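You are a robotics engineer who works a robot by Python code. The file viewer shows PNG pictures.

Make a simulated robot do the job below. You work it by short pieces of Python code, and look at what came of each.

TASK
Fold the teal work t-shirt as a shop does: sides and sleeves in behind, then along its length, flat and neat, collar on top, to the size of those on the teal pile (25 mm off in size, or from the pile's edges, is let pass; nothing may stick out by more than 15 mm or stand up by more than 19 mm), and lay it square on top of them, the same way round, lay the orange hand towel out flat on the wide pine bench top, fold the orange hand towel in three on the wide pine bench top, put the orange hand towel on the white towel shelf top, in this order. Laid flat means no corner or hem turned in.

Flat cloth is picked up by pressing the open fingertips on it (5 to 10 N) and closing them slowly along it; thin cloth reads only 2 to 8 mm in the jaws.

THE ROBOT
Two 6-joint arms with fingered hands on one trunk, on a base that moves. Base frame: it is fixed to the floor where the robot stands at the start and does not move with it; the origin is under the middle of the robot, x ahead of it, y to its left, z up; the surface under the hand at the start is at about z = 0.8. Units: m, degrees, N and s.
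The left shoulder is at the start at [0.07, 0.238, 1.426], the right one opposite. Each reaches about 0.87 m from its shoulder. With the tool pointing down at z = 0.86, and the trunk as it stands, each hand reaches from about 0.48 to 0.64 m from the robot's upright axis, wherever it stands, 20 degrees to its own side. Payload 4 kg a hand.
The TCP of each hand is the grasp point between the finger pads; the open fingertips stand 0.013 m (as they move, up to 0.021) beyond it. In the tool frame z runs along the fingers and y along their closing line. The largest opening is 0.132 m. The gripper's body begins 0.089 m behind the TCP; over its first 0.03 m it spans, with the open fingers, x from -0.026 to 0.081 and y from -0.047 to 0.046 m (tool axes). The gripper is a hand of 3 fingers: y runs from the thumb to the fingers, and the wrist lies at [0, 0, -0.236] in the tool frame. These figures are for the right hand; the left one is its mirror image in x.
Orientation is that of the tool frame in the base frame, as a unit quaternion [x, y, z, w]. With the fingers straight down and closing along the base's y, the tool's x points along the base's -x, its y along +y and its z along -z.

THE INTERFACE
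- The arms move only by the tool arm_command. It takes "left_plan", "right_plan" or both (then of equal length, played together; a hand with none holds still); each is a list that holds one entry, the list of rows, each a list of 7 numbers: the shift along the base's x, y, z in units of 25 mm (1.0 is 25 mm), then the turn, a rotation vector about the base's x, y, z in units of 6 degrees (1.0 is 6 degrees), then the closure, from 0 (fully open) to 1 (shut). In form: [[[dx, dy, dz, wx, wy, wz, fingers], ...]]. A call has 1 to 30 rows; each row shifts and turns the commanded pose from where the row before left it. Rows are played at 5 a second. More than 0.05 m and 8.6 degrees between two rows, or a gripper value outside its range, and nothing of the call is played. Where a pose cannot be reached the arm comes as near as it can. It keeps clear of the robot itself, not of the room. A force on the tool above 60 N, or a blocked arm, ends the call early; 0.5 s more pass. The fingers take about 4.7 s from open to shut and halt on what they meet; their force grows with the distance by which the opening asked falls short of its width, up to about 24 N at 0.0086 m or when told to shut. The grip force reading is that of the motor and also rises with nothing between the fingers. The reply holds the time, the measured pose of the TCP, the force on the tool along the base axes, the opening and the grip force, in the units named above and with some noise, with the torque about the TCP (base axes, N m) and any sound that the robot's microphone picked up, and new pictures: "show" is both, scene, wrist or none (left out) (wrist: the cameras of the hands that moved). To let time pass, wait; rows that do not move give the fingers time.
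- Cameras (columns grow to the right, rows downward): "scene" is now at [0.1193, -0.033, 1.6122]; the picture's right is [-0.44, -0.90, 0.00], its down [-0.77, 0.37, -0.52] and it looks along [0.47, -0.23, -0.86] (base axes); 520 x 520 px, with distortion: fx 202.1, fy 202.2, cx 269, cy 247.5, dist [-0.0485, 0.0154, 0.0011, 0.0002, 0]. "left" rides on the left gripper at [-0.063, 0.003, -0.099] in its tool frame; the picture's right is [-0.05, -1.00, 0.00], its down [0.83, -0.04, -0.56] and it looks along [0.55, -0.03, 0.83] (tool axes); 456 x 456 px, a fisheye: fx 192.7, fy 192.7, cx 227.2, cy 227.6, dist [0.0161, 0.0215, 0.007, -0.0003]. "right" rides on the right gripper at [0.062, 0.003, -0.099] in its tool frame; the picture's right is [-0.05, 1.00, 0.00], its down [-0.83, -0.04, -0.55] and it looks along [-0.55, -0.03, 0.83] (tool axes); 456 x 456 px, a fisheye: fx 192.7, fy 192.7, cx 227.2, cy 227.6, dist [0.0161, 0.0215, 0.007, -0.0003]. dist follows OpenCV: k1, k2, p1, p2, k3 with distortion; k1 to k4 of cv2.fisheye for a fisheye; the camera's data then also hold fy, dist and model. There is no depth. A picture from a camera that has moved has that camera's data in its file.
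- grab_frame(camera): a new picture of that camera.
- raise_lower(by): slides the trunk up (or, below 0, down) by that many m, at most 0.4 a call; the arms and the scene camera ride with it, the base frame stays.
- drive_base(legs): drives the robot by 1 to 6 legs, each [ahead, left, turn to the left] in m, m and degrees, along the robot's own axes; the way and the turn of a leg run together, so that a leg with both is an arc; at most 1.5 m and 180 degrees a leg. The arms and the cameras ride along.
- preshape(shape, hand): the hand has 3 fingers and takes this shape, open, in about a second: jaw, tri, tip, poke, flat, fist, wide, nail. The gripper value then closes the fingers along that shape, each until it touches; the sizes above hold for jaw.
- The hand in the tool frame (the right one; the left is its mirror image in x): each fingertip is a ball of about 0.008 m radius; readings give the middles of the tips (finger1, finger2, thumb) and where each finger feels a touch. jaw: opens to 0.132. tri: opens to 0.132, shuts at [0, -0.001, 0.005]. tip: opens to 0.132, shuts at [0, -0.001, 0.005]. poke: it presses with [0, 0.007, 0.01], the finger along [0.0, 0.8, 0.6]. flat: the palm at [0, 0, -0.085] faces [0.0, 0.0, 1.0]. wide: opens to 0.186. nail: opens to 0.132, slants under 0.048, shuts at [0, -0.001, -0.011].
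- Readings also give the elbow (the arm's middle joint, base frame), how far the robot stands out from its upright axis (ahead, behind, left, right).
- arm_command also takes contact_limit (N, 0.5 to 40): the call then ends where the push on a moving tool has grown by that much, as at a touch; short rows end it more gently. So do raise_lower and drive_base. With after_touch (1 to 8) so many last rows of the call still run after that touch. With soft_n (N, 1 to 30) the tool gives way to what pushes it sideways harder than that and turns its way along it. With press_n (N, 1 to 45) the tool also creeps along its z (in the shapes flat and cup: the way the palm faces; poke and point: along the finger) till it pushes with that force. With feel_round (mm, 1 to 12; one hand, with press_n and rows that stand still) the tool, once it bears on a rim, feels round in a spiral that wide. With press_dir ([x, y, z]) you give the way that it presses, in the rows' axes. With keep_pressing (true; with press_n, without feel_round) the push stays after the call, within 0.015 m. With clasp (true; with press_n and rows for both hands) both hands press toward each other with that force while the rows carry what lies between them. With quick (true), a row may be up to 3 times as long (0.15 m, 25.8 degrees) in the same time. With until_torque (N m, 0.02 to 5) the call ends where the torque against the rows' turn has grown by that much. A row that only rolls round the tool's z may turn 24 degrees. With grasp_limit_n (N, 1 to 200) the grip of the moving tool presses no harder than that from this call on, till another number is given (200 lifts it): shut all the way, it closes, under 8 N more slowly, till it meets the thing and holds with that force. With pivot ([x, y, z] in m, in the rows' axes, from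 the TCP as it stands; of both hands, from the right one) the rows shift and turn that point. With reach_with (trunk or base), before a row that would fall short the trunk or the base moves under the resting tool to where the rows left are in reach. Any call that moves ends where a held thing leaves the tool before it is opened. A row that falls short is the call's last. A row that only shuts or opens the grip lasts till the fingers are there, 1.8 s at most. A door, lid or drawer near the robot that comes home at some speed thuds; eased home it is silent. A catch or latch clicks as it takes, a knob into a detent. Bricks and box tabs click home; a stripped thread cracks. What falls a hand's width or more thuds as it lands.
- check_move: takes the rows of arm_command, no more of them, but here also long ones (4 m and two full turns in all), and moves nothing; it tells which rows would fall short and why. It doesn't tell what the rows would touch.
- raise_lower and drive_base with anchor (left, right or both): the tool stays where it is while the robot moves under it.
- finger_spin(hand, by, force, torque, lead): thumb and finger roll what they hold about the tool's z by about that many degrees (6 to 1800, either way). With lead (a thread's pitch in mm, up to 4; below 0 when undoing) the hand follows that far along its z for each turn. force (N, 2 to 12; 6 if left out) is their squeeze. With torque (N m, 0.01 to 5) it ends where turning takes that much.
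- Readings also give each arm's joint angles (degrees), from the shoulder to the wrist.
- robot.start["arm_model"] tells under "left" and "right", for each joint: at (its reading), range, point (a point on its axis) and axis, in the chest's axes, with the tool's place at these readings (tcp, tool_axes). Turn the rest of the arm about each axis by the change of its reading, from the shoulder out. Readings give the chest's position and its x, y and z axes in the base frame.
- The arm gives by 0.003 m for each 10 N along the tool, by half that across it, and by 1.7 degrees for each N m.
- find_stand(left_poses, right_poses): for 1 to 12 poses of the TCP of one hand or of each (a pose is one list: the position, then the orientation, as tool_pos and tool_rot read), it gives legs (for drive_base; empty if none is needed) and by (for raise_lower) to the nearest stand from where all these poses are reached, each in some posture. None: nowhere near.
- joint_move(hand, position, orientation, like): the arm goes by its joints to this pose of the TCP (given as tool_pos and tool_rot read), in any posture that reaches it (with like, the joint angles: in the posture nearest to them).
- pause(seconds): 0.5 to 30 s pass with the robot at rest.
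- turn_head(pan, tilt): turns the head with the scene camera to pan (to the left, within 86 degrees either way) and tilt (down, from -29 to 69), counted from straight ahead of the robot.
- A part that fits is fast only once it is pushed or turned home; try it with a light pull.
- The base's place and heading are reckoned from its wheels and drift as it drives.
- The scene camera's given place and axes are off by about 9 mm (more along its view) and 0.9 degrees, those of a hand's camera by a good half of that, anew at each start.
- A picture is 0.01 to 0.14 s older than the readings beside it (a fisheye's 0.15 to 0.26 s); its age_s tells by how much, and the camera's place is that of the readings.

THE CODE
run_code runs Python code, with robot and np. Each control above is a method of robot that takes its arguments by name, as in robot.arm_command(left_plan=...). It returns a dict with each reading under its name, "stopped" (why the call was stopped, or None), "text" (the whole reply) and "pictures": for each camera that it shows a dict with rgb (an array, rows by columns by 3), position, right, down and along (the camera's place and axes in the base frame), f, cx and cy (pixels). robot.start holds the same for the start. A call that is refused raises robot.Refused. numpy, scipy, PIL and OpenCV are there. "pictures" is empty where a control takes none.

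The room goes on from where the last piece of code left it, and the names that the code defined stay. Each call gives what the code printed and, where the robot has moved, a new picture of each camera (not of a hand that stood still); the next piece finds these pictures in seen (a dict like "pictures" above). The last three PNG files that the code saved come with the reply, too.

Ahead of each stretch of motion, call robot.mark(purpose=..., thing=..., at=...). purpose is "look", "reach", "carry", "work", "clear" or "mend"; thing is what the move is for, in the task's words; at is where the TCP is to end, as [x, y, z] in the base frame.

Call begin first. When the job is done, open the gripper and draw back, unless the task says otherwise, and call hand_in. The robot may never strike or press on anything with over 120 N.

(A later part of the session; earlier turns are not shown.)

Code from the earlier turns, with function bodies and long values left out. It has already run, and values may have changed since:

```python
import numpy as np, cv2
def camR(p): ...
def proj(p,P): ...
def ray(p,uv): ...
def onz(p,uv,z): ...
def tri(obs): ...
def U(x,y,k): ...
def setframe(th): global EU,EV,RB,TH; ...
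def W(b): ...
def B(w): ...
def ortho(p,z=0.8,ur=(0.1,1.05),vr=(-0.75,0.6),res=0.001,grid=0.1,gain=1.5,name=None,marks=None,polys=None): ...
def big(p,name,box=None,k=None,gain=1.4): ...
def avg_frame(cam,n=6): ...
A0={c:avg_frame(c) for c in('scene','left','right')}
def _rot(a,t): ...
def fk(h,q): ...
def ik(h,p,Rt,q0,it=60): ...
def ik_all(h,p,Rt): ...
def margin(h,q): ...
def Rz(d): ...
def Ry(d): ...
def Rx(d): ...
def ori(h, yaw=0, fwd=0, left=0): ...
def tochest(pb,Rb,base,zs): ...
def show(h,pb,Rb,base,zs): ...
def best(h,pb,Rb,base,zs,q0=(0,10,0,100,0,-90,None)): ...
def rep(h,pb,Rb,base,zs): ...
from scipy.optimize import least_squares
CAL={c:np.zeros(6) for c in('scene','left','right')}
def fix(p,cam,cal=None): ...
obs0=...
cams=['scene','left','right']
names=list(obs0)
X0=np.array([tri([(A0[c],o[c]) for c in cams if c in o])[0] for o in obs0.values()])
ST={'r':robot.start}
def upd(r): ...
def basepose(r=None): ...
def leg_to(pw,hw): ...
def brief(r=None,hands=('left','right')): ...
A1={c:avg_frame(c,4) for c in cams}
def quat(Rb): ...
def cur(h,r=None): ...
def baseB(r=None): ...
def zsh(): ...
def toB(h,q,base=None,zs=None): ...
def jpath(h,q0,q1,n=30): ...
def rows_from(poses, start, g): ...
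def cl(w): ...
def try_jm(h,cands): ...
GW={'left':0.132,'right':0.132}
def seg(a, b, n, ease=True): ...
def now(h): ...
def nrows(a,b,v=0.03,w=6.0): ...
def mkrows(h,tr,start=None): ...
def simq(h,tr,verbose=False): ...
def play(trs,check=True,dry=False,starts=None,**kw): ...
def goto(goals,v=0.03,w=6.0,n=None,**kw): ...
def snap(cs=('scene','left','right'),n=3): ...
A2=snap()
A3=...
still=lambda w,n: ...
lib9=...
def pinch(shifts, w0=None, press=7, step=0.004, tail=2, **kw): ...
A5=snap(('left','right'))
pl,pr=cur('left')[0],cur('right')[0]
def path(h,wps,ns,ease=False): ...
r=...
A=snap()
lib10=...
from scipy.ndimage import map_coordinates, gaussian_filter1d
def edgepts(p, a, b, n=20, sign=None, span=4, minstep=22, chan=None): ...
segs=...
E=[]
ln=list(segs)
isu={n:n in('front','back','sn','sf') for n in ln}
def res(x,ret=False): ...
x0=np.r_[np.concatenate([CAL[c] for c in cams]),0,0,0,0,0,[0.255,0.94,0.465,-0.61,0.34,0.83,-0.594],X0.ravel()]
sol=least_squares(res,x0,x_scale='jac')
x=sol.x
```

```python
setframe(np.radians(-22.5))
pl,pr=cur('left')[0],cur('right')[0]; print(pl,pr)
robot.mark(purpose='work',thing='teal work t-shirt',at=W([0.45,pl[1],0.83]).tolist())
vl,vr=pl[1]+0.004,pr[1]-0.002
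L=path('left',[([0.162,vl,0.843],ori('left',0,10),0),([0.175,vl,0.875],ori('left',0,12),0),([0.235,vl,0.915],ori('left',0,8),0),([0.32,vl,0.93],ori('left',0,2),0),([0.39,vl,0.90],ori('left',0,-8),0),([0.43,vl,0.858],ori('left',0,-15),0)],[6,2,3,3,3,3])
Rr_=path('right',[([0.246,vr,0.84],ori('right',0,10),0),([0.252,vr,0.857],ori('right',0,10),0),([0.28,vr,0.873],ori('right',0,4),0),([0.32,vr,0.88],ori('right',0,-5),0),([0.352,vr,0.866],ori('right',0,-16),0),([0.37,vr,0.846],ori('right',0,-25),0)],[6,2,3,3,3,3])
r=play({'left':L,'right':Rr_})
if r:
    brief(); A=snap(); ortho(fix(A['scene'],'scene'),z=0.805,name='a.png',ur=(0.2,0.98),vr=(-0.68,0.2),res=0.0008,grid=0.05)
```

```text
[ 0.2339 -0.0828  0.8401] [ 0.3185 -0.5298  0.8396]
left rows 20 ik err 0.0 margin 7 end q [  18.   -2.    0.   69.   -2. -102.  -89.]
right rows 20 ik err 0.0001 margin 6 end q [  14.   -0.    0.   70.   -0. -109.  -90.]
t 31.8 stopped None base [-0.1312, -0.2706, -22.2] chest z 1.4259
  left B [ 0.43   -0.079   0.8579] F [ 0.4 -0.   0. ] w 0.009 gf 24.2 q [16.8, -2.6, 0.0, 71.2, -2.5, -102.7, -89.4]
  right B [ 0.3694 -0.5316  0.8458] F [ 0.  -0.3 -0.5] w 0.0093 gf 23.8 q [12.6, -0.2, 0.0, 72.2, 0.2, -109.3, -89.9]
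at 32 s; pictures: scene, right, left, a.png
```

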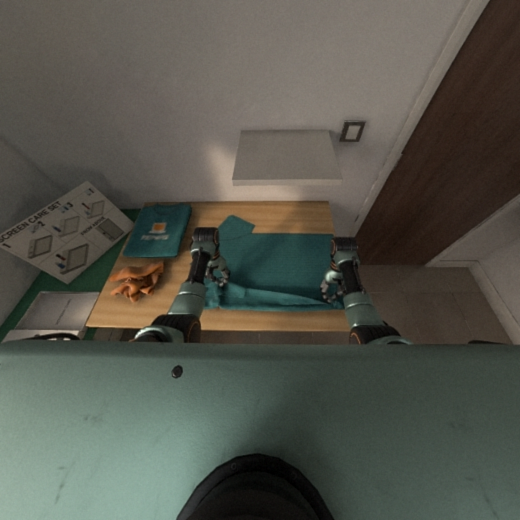

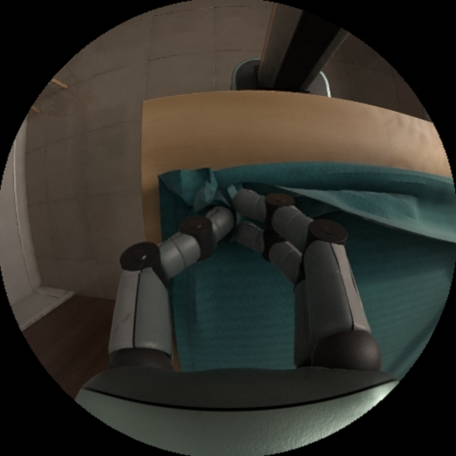

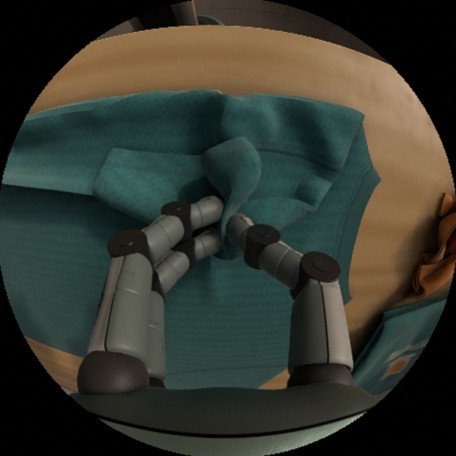

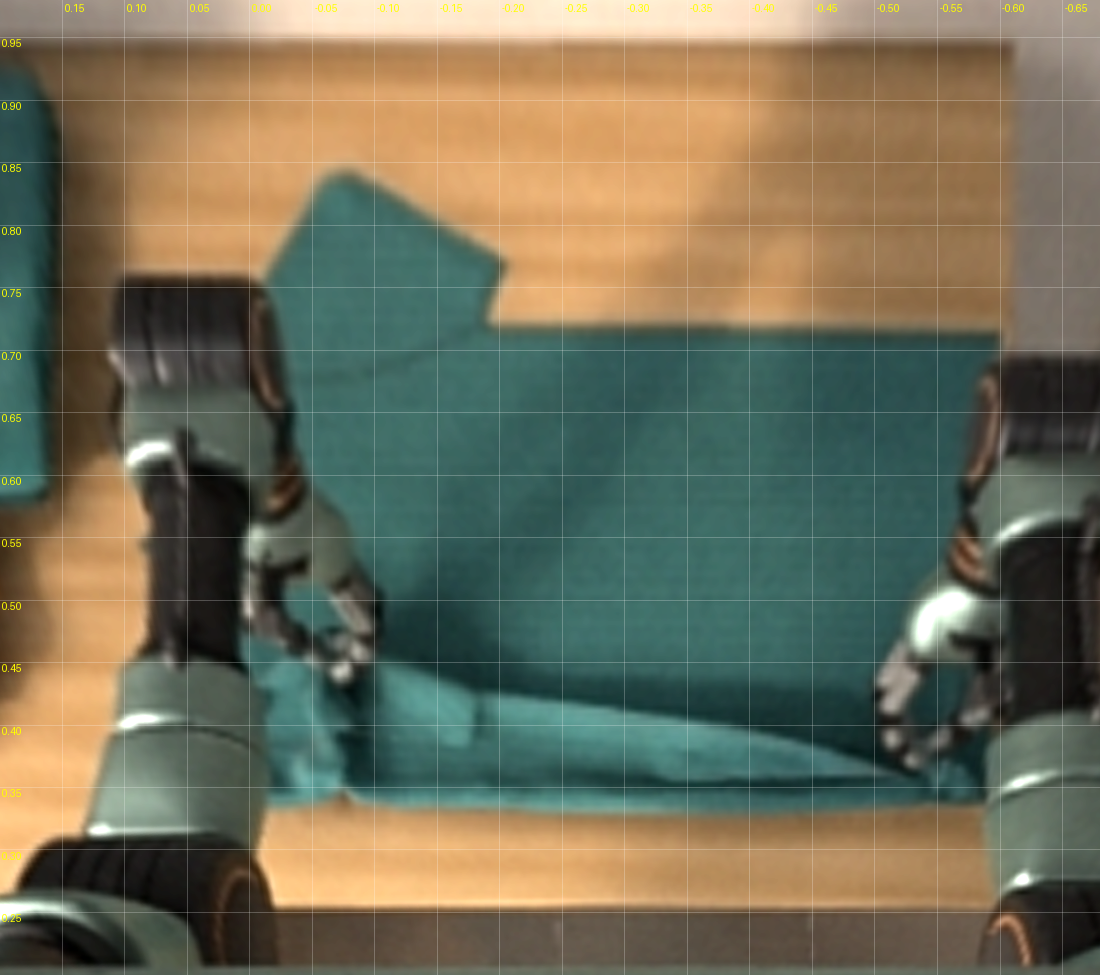

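```python
big(A['left'],'b.png',box=(0,60,420,330),k=3,gain=1.9); big(A['right'],'c.png',box=(120,110,456,330),k=4,gain=2.2)
ortho(fix(A['right'],'right'),z=0.81,ur=(0.25,0.55),vr=(-0.65,-0.2),res=0.0004,grid=0.02,name='a.png',gain=2)
```

```text
at 32 s; pictures: b.png, c.png, a.png
```

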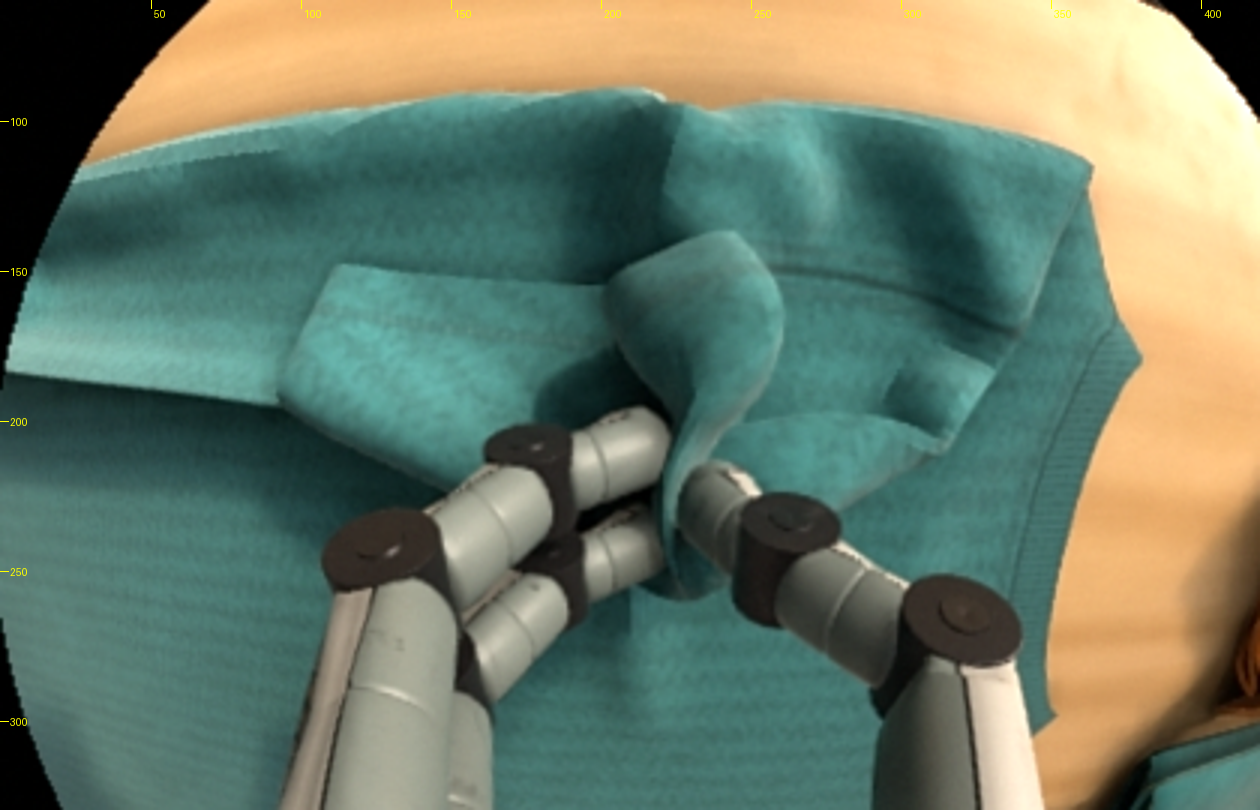

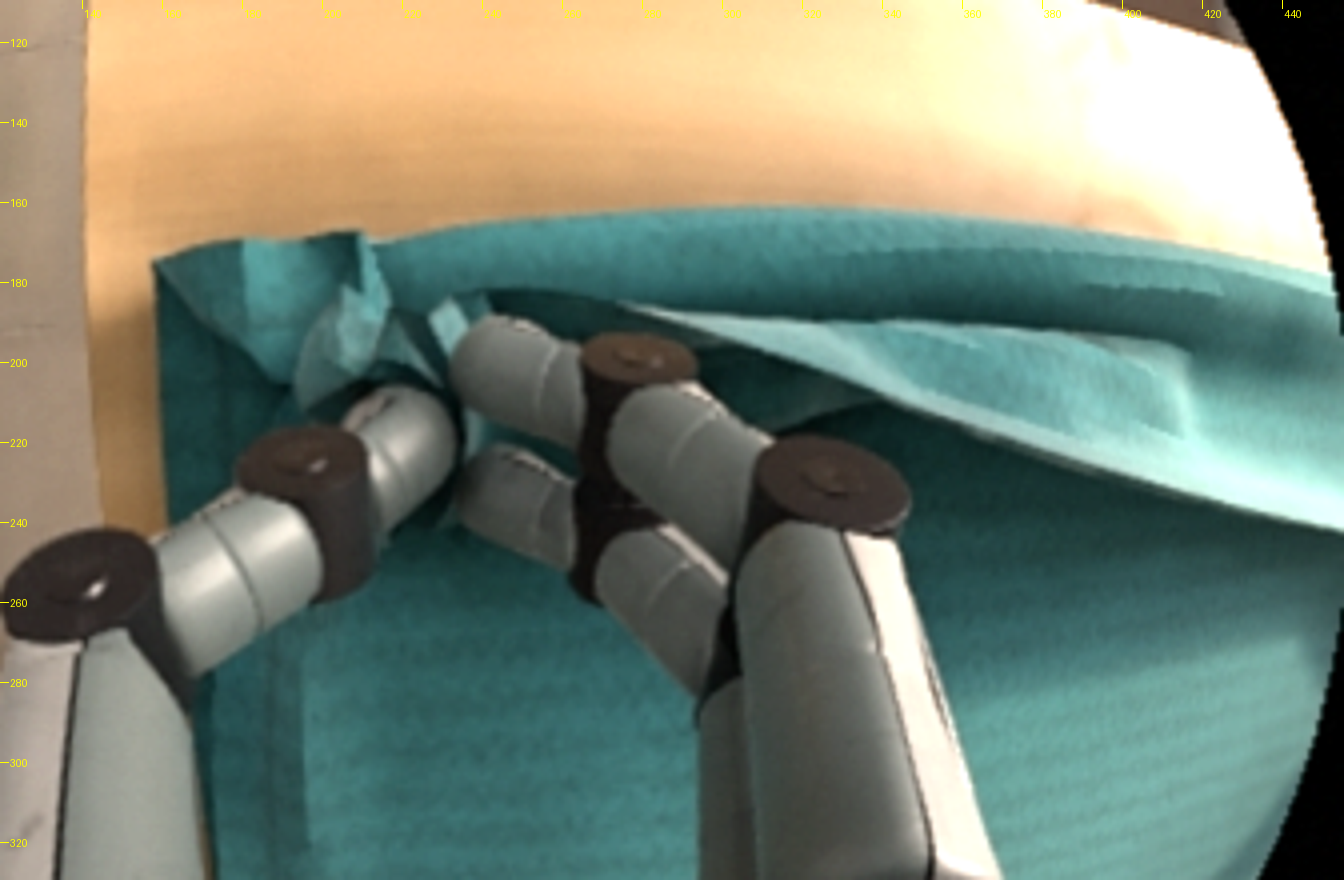

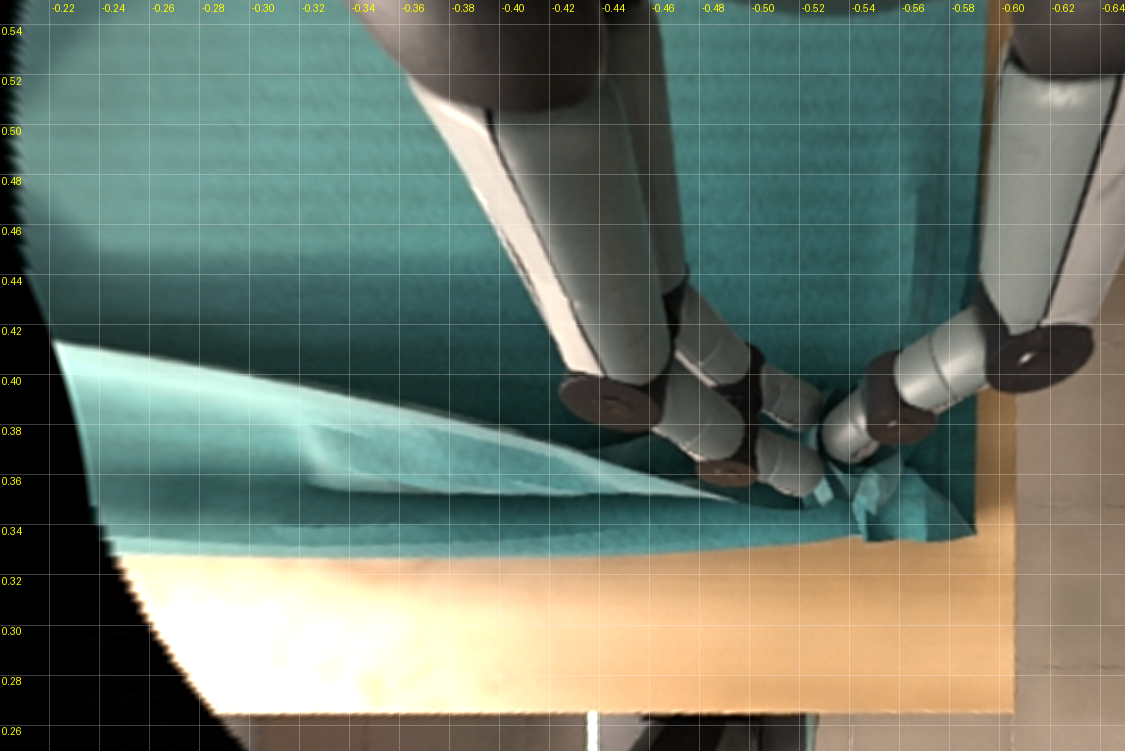

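```python
for t in(-50,-55,-60,-65):
    rep('left',[0.455,-0.079,0.835],ori('left',0,t),(0.14,-0.30,0.3),1.40); rep('right',[0.39,-0.532,0.83],ori('right',0,t),(0.14,-0.30,0.3),1.40)
for t in(-50,-55,-60,-65):
    rep('left',[0.455,-0.079,0.835],ori('left',0,t),(0.16,-0.30,0.3),1.426); rep('right',[0.39,-0.532,0.83],ori('right',0,t),(0.16,-0.30,0.3),1.426)
robot.mark(purpose='work',thing='teal work t-shirt',at=W([0.455,-0.079,0.835]).tolist())
r=upd(robot.drive_base(legs=[[0.18,0,0]],anchor='both')); brief(); print(baseB(), r['stands out'])
```

```text
left [0.455, -0.079, 0.835] NO
   right [0.39, -0.532, 0.83] NO
   left [0.455, -0.079, 0.835] NO
   right [0.39, -0.532, 0.83] NO
   left [0.455, -0.079, 0.835] NO
   right [0.39, -0.532, 0.83] NO
   left [0.455, -0.079, 0.835] NO
   right [0.39, -0.532, 0.83] NO
   left [0.455, -0.079, 0.835] NO
   right [0.39, -0.532, 0.83] NO
   left [0.455, -0.079, 0.835] NO
   right [0.39, -0.532, 0.83] NO
   left [0.455, -0.079, 0.835] NO
   right [0.39, -0.532, 0.83] NO
   left [0.455, -0.079, 0.835] NO
   right [0.39, -0.532, 0.83] NO
t 36.3 stopped None base [0.0407, -0.3354, -22.3] chest z 1.426
  left B [ 0.4326 -0.0791  0.8581] F [ 0.8 -0.5 -0.1] w 0.009 gf 24.0 q [-15.7, -4.6, 0.0, 106.9, -5.1, -106.2, -91.7]
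  right B [ 0.3714 -0.5313  0.846 ] F [-0.1 -0.  -0.3] w 0.0093 gf 23.5 q [-19.3, -0.4, 0.0, 105.1, 0.0, -110.7, -90.0]
(np.float64(0.16595392018846047), np.float64(-0.2942939795070264), np.float64(0.1999999999999993)) [0.38, 0.26, 0.3, 0.29]
at 36 s; pictures: scene
```

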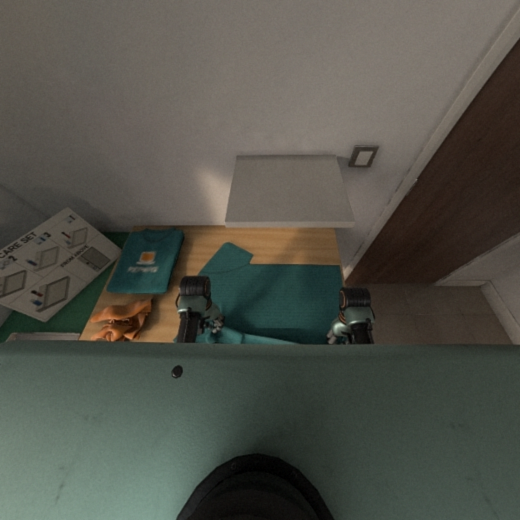

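```python
for zs in(1.426,1.46,1.49):
  for h,p in(('left',[0.45,-0.079,0.835]),('right',[0.385,-0.532,0.83])):
    q=np.array(ST['r'][h+'_joint angles']); last=None
    for t in range(-25,-75,-3):
        pp,R=tochest(p,ori(h,0,t),baseB(),zs); q,e=ik(h,pp,R,q)
        if e<1e-3: last=(t,np.round(q))
    print(zs,h,last)
```

```text
1.426 left (-61, array([  33.,   -2.,    0.,   17.,   -0., -111.,  -88.]))
1.426 right (-34, array([ -10.,    0.,    0.,   91.,    0., -115.,  -90.]))
1.46 left (-55, array([  35.,   -2.,    0.,   11.,   -0., -100.,  -88.]))
1.46 right (-64, array([  29.,    0.,    0.,   11.,    0., -104.,  -90.]))
1.49 left (-49, array([ 29.,  -2.,   0.,  18.,  -1., -96., -88.]))
1.49 right (-58, array([ 28.,   0.,   0.,  11.,   0., -96., -90.]))
at 36 s; pictures: none, as the robot has not moved
```

```python
r=upd(robot.raise_lower(by=0.03,anchor='both')); brief()
pl,pr=cur('left')[0],cur('right')[0]
r=play({'left':path('left',[([0.445,pl[1],0.85],ori('left',0,-38),0),([0.452,pl[1],0.838],ori('left',0,-54),0)],[5,4]),
        'right':path('right',[([0.382,pr[1],0.838],ori('right',0,-46),0),([0.39,pr[1],0.829],ori('right',0,-62),0)],[5,4])})
if r:
    brief(); A=snap()
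    big(A['left'],'b.png',box=(0,60,420,330),k=3,gain=1.9); big(A['right'],'c.png',box=(120,110,456,330),k=4,gain=2.2)
    ortho(fix(A['right'],'right'),z=0.807,ur=(0.22,0.52),vr=(-0.65,-0.2),res=0.0004,grid=0.02,name='a.png',gain=2)
```

```text
t 37.5 stopped None base [0.0405, -0.3353, -22.3] chest z 1.4558
  left B [ 0.4329 -0.0794  0.8578] F [ 0.5 -0.2  0.2] w 0.009 gf 24.1 q [-15.0, -4.1, 0.0, 100.8, -4.4, -100.9, -91.0]
  right B [ 0.3714 -0.5314  0.8457] F [-0.1 -0.1 -0.2] w 0.0093 gf 23.7 q [-18.1, -0.3, 0.0, 98.6, 0.1, -105.5, -90.0]
left rows 9 ik err 0.0001 margin 0 end q [  26.   -2.    0.   29.   -1. -109.  -88.]
right rows 9 ik err 0.0117 margin 0 end q [  21.    0.    0.   28.    0. -111.  -90.]
right hand would fall short: row 5, 6, 7, 8 (row 5: joint 5 at its end (1 is at the shoulder); short by 0.002 m and 4.0 degrees; another posture of the arm reaches the last pose; with reach_with the robot looks for a place from which the rows are in reach)
left fingertips at the last pose, as now bent (base frame): [[0.374, -0.25, 0.845], [0.388, -0.255, 0.827], [0.389, -0.238, 0.837]]
right fingertips at the last pose, as now bent (base frame): [[0.152, -0.628, 0.838], [0.163, -0.633, 0.817], [0.153, -0.647, 0.829]]
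at 38 s; pictures: scene
```

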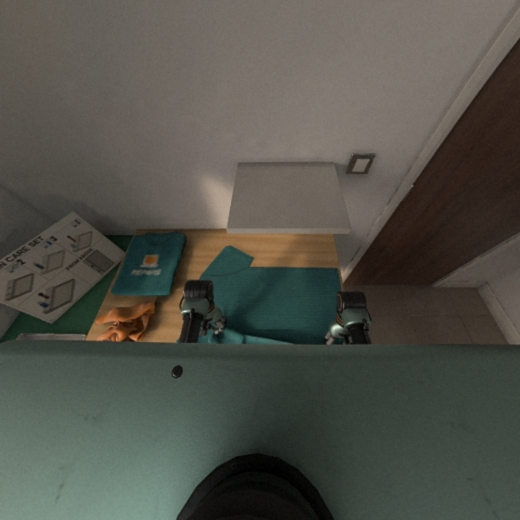

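```python
Lp=path('left',[([0.447,pl[1],0.846],ori('left',0,-28),0),([0.452,pl[1],0.838],ori('left',0,-54),0)],[3,6])
for uu,zz,tt in((0.39,0.828,-62),(0.393,0.826,-61),(0.396,0.825,-60)):
    Rp=path('right',[([uu-0.004,pr[1],zz+0.002],ori('right',0,-34),0),([uu,pr[1],zz],ori('right',0,tt),0)],[3,6])
    ok=play({'left':Lp,'right':Rp},dry=True)
    if ok: break
print(uu,zz,tt,ok)
r=play({'left':Lp,'right':Rp},check=False) if ok else None
if r:
    brief(); A=snap()
    big(A['left'],'b.png',box=(0,60,420,330),k=3,gain=1.9); big(A['right'],'c.png',box=(120,110,456,330),k=4,gain=2.2)
    ortho(fix(A['right'],'right'),z=0.807,ur=(0.22,0.52),vr=(-0.65,-0.2),res=0.0004,grid=0.02,name='a.png',gain=2)
```

```text
left rows 9 ik err 0.0001 margin 1 end q [  26.   -2.    0.   29.   -1. -109.  -88.]
right rows 9 ik err 0.0018 margin 0 end q [  22.    0.    0.   27.    0. -111.  -90.]
0.39 0.828 -62 True
t 39.9 stopped None base [0.0406, -0.3354, -22.3] chest z 1.4558
  left B [ 0.4521 -0.079   0.838 ] F [1.7 0.6 0.8] w 0.009 gf 24.2 q [23.9, -1.8, 0.0, 33.1, -0.2, -110.8, -88.3]
  right B [ 0.3906 -0.5316  0.8283] F [ 0.3 -0.4 -0.2] w 0.0064 gf 23.8 q [19.7, -0.3, 0.0, 30.8, 0.0, -112.3, -89.6]
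at 40 s; pictures: scene, right, left, b.png, c.png, a.png
```

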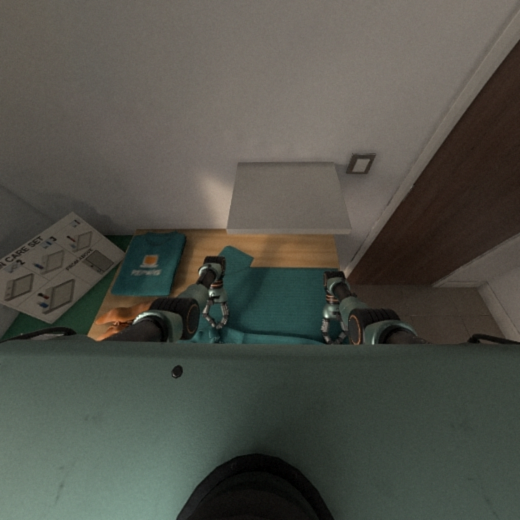

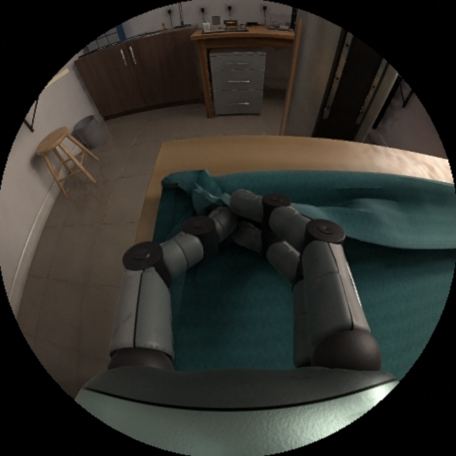

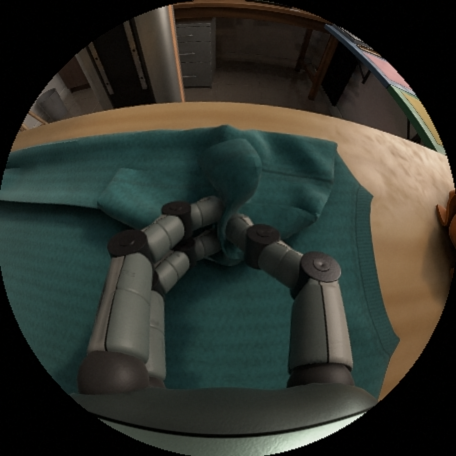

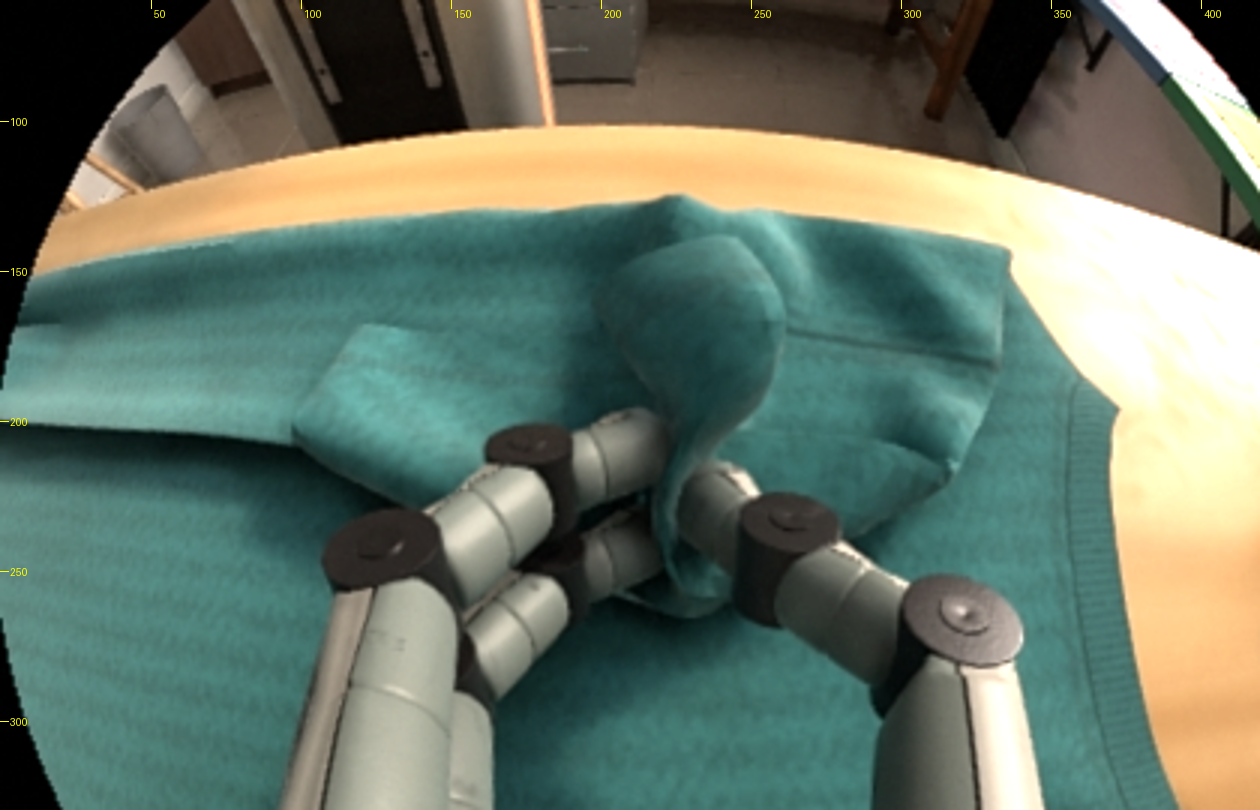

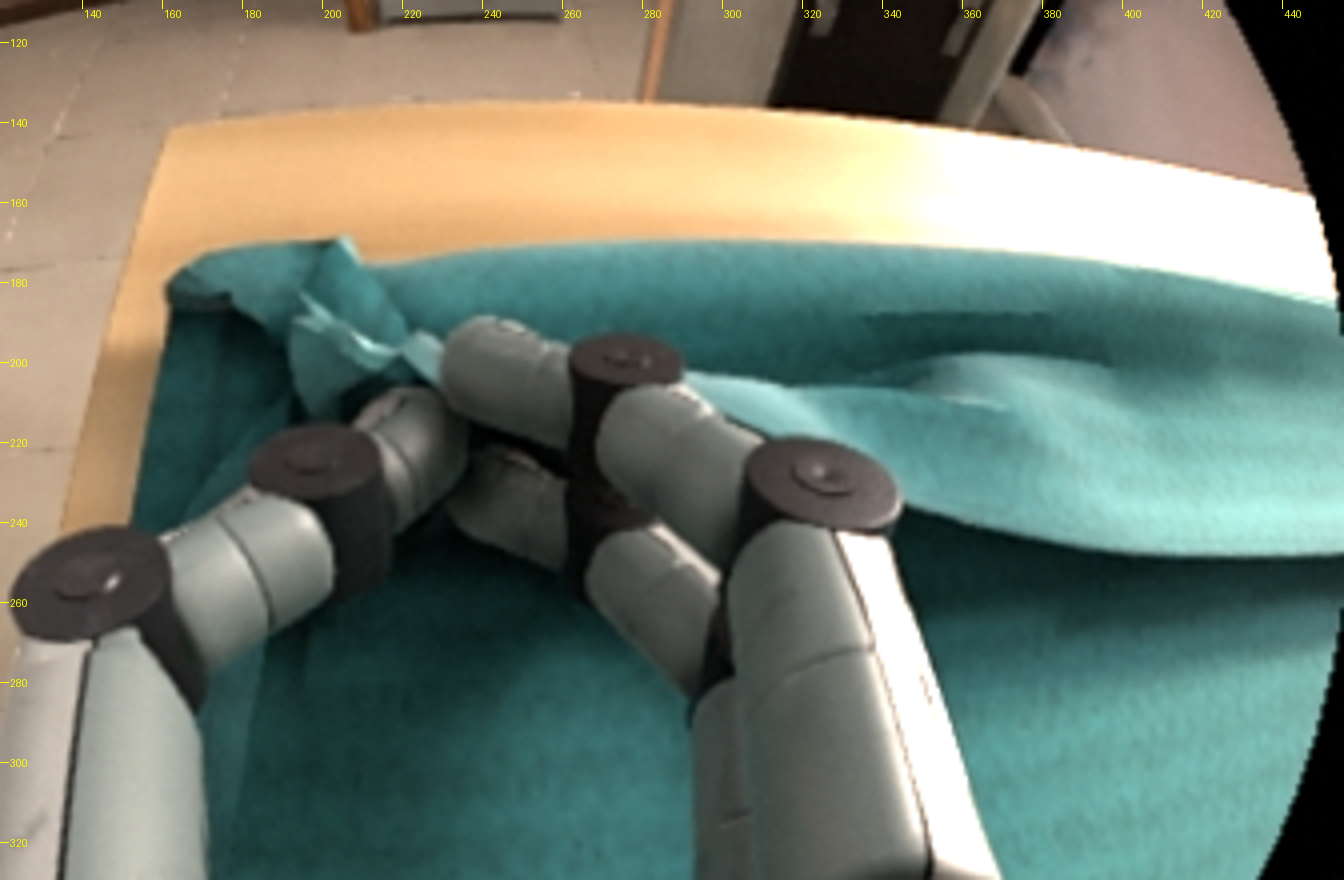

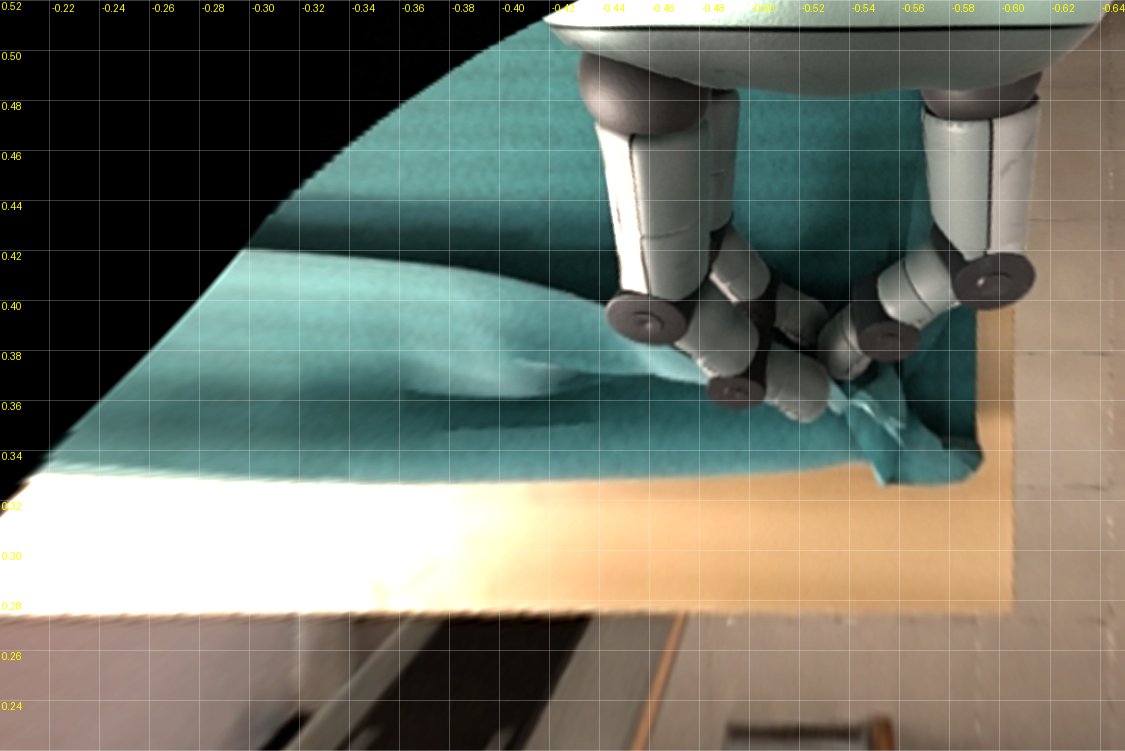

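```python
robot.mark(purpose='clear',thing='teal work t-shirt',at=W([0.53,-0.079,0.90]).tolist())
r=play({'left':path('left',[([0.458,-0.076,0.838],ori('left',0,-52),0.022),([0.478,-0.07,0.842],ori('left',0,-44),0.05),([0.54,-0.07,0.90],ori('left',0,-12),0.05)],[4,5,6]),
        'right':path('right',[([0.40,-0.535,0.828],ori('right',0,-59),0.022),([0.425,-0.545,0.832],ori('right',0,-50),0.05),([0.50,-0.545,0.89],ori('right',0,-12),0.05)],[4,5,6])},check='warn')
brief(); A=snap()
big(A['left'],'b.png',box=(0,0,456,300),k=3,gain=1.9); big(A['right'],'c.png',box=(100,0,456,260),k=3.6,gain=2.2)
```

```text
left rows 15 ik err 0.0002 margin 2 end q [   2.   -3.    0.   93.   -3. -106.  -90.]
right rows 15 ik err 0.0002 margin 0 end q [  -6.    3.    0.   99.    3. -105.  -89.]
t 43.8 stopped None base [0.0405, -0.3353, -22.3] chest z 1.4558
  left B [ 0.5396 -0.0706  0.9011] F [-0.   0.1 -0.2] w 0.0499 gf 0.2 q [1.0, -2.0, 0.0, 93.8, -2.2, -106.8, -90.4]
  right B [ 0.4997 -0.5457  0.8905] F [ 0.1 -0.3 -0.3] w 0.0496 gf 0.0 q [-6.2, 2.0, 0.0, 99.5, 1.8, -105.2, -90.0]
at 44 s; pictures: scene, right, left, b.png, c.png
```

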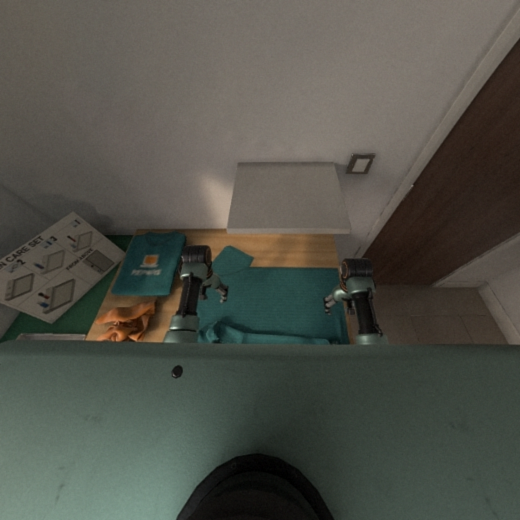

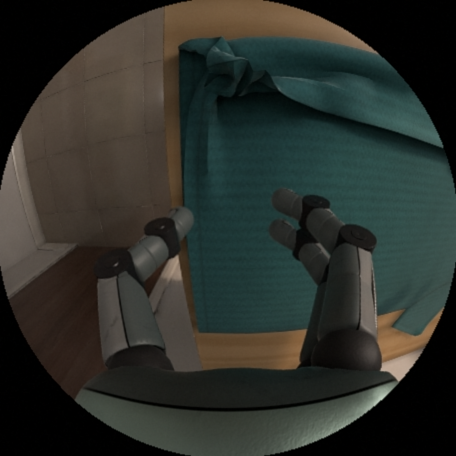

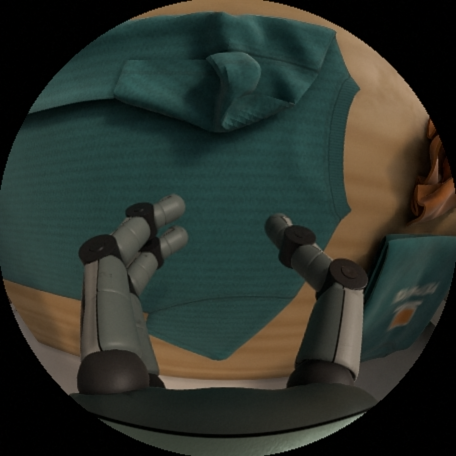

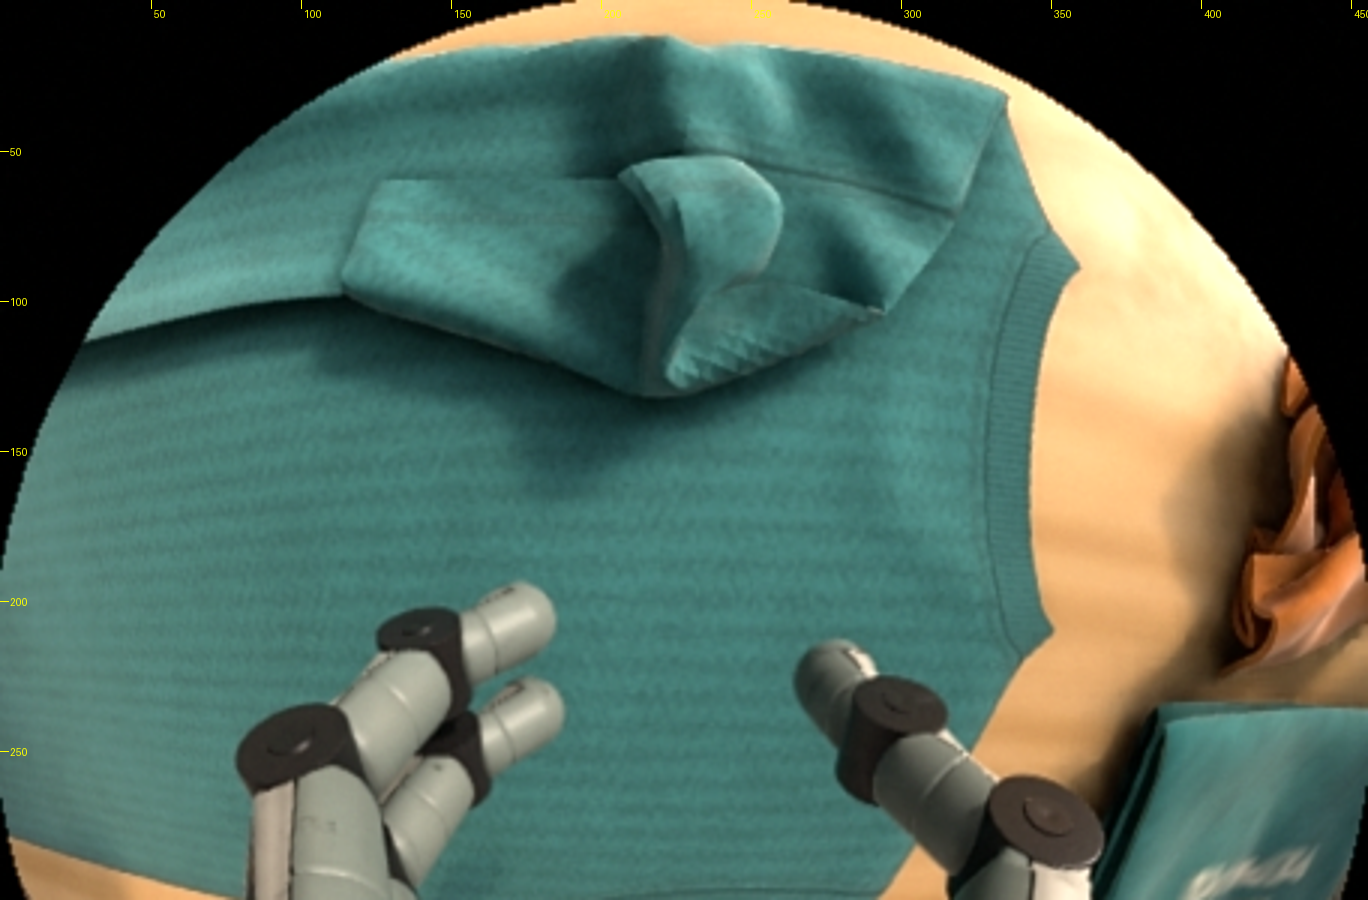

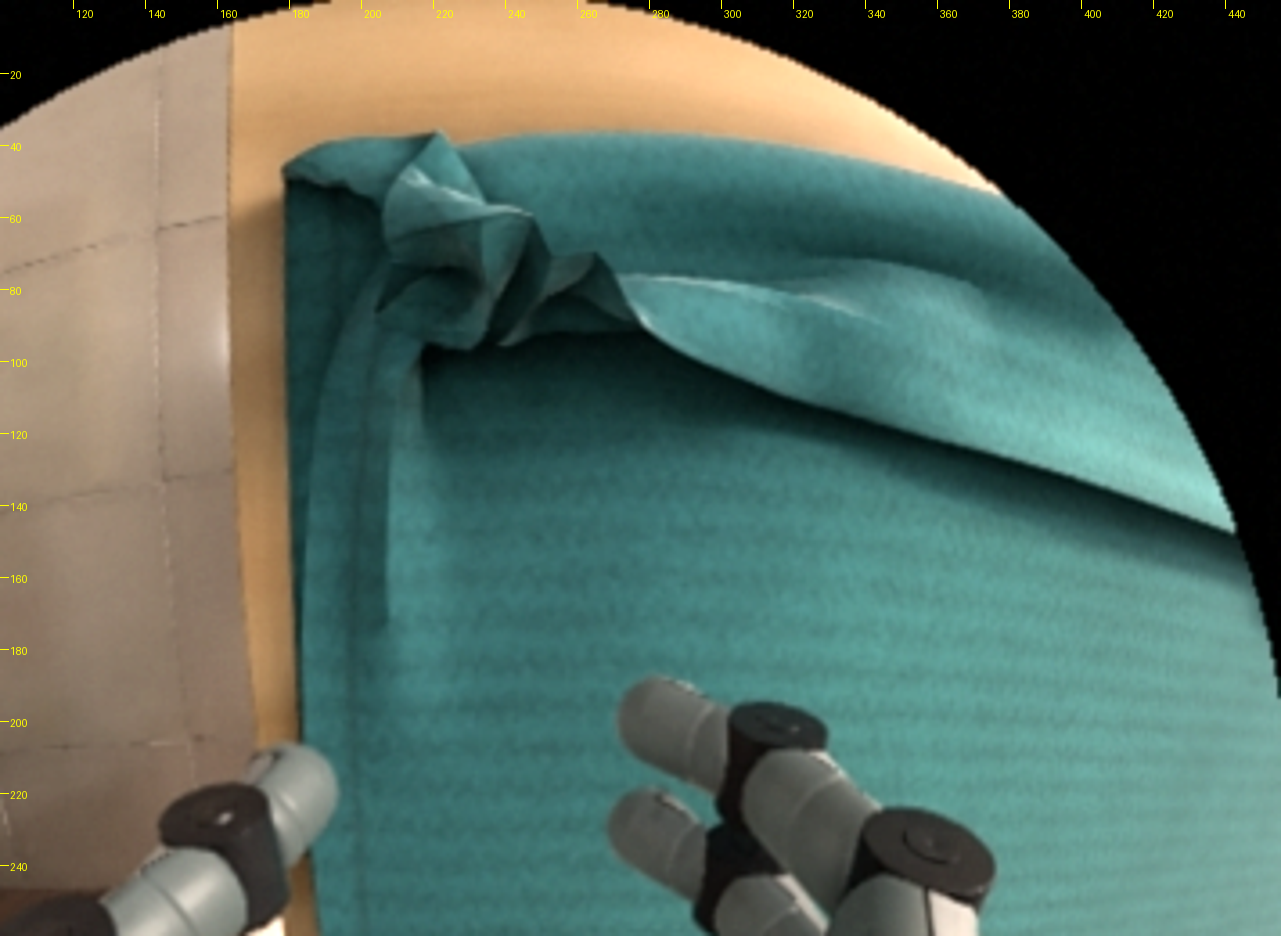

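```python
A=snap(n=8); A6=A
big(A['right'],'c.png',box=(165,20,305,130),k=9,gain=2.8)
ortho(fix(A['right'],'right'),z=0.807,ur=(0.28,0.76),vr=(-0.65,-0.2),res=0.0004,grid=0.02,name='a.png',gain=2.2)
ortho(fix(A['left'],'left'),z=0.807,ur=(0.28,0.76),vr=(-0.3,0.15),res=0.0004,grid=0.02,name='b.png',gain=2)
```

```text
at 44 s; pictures: c.png, a.png, b.png
```

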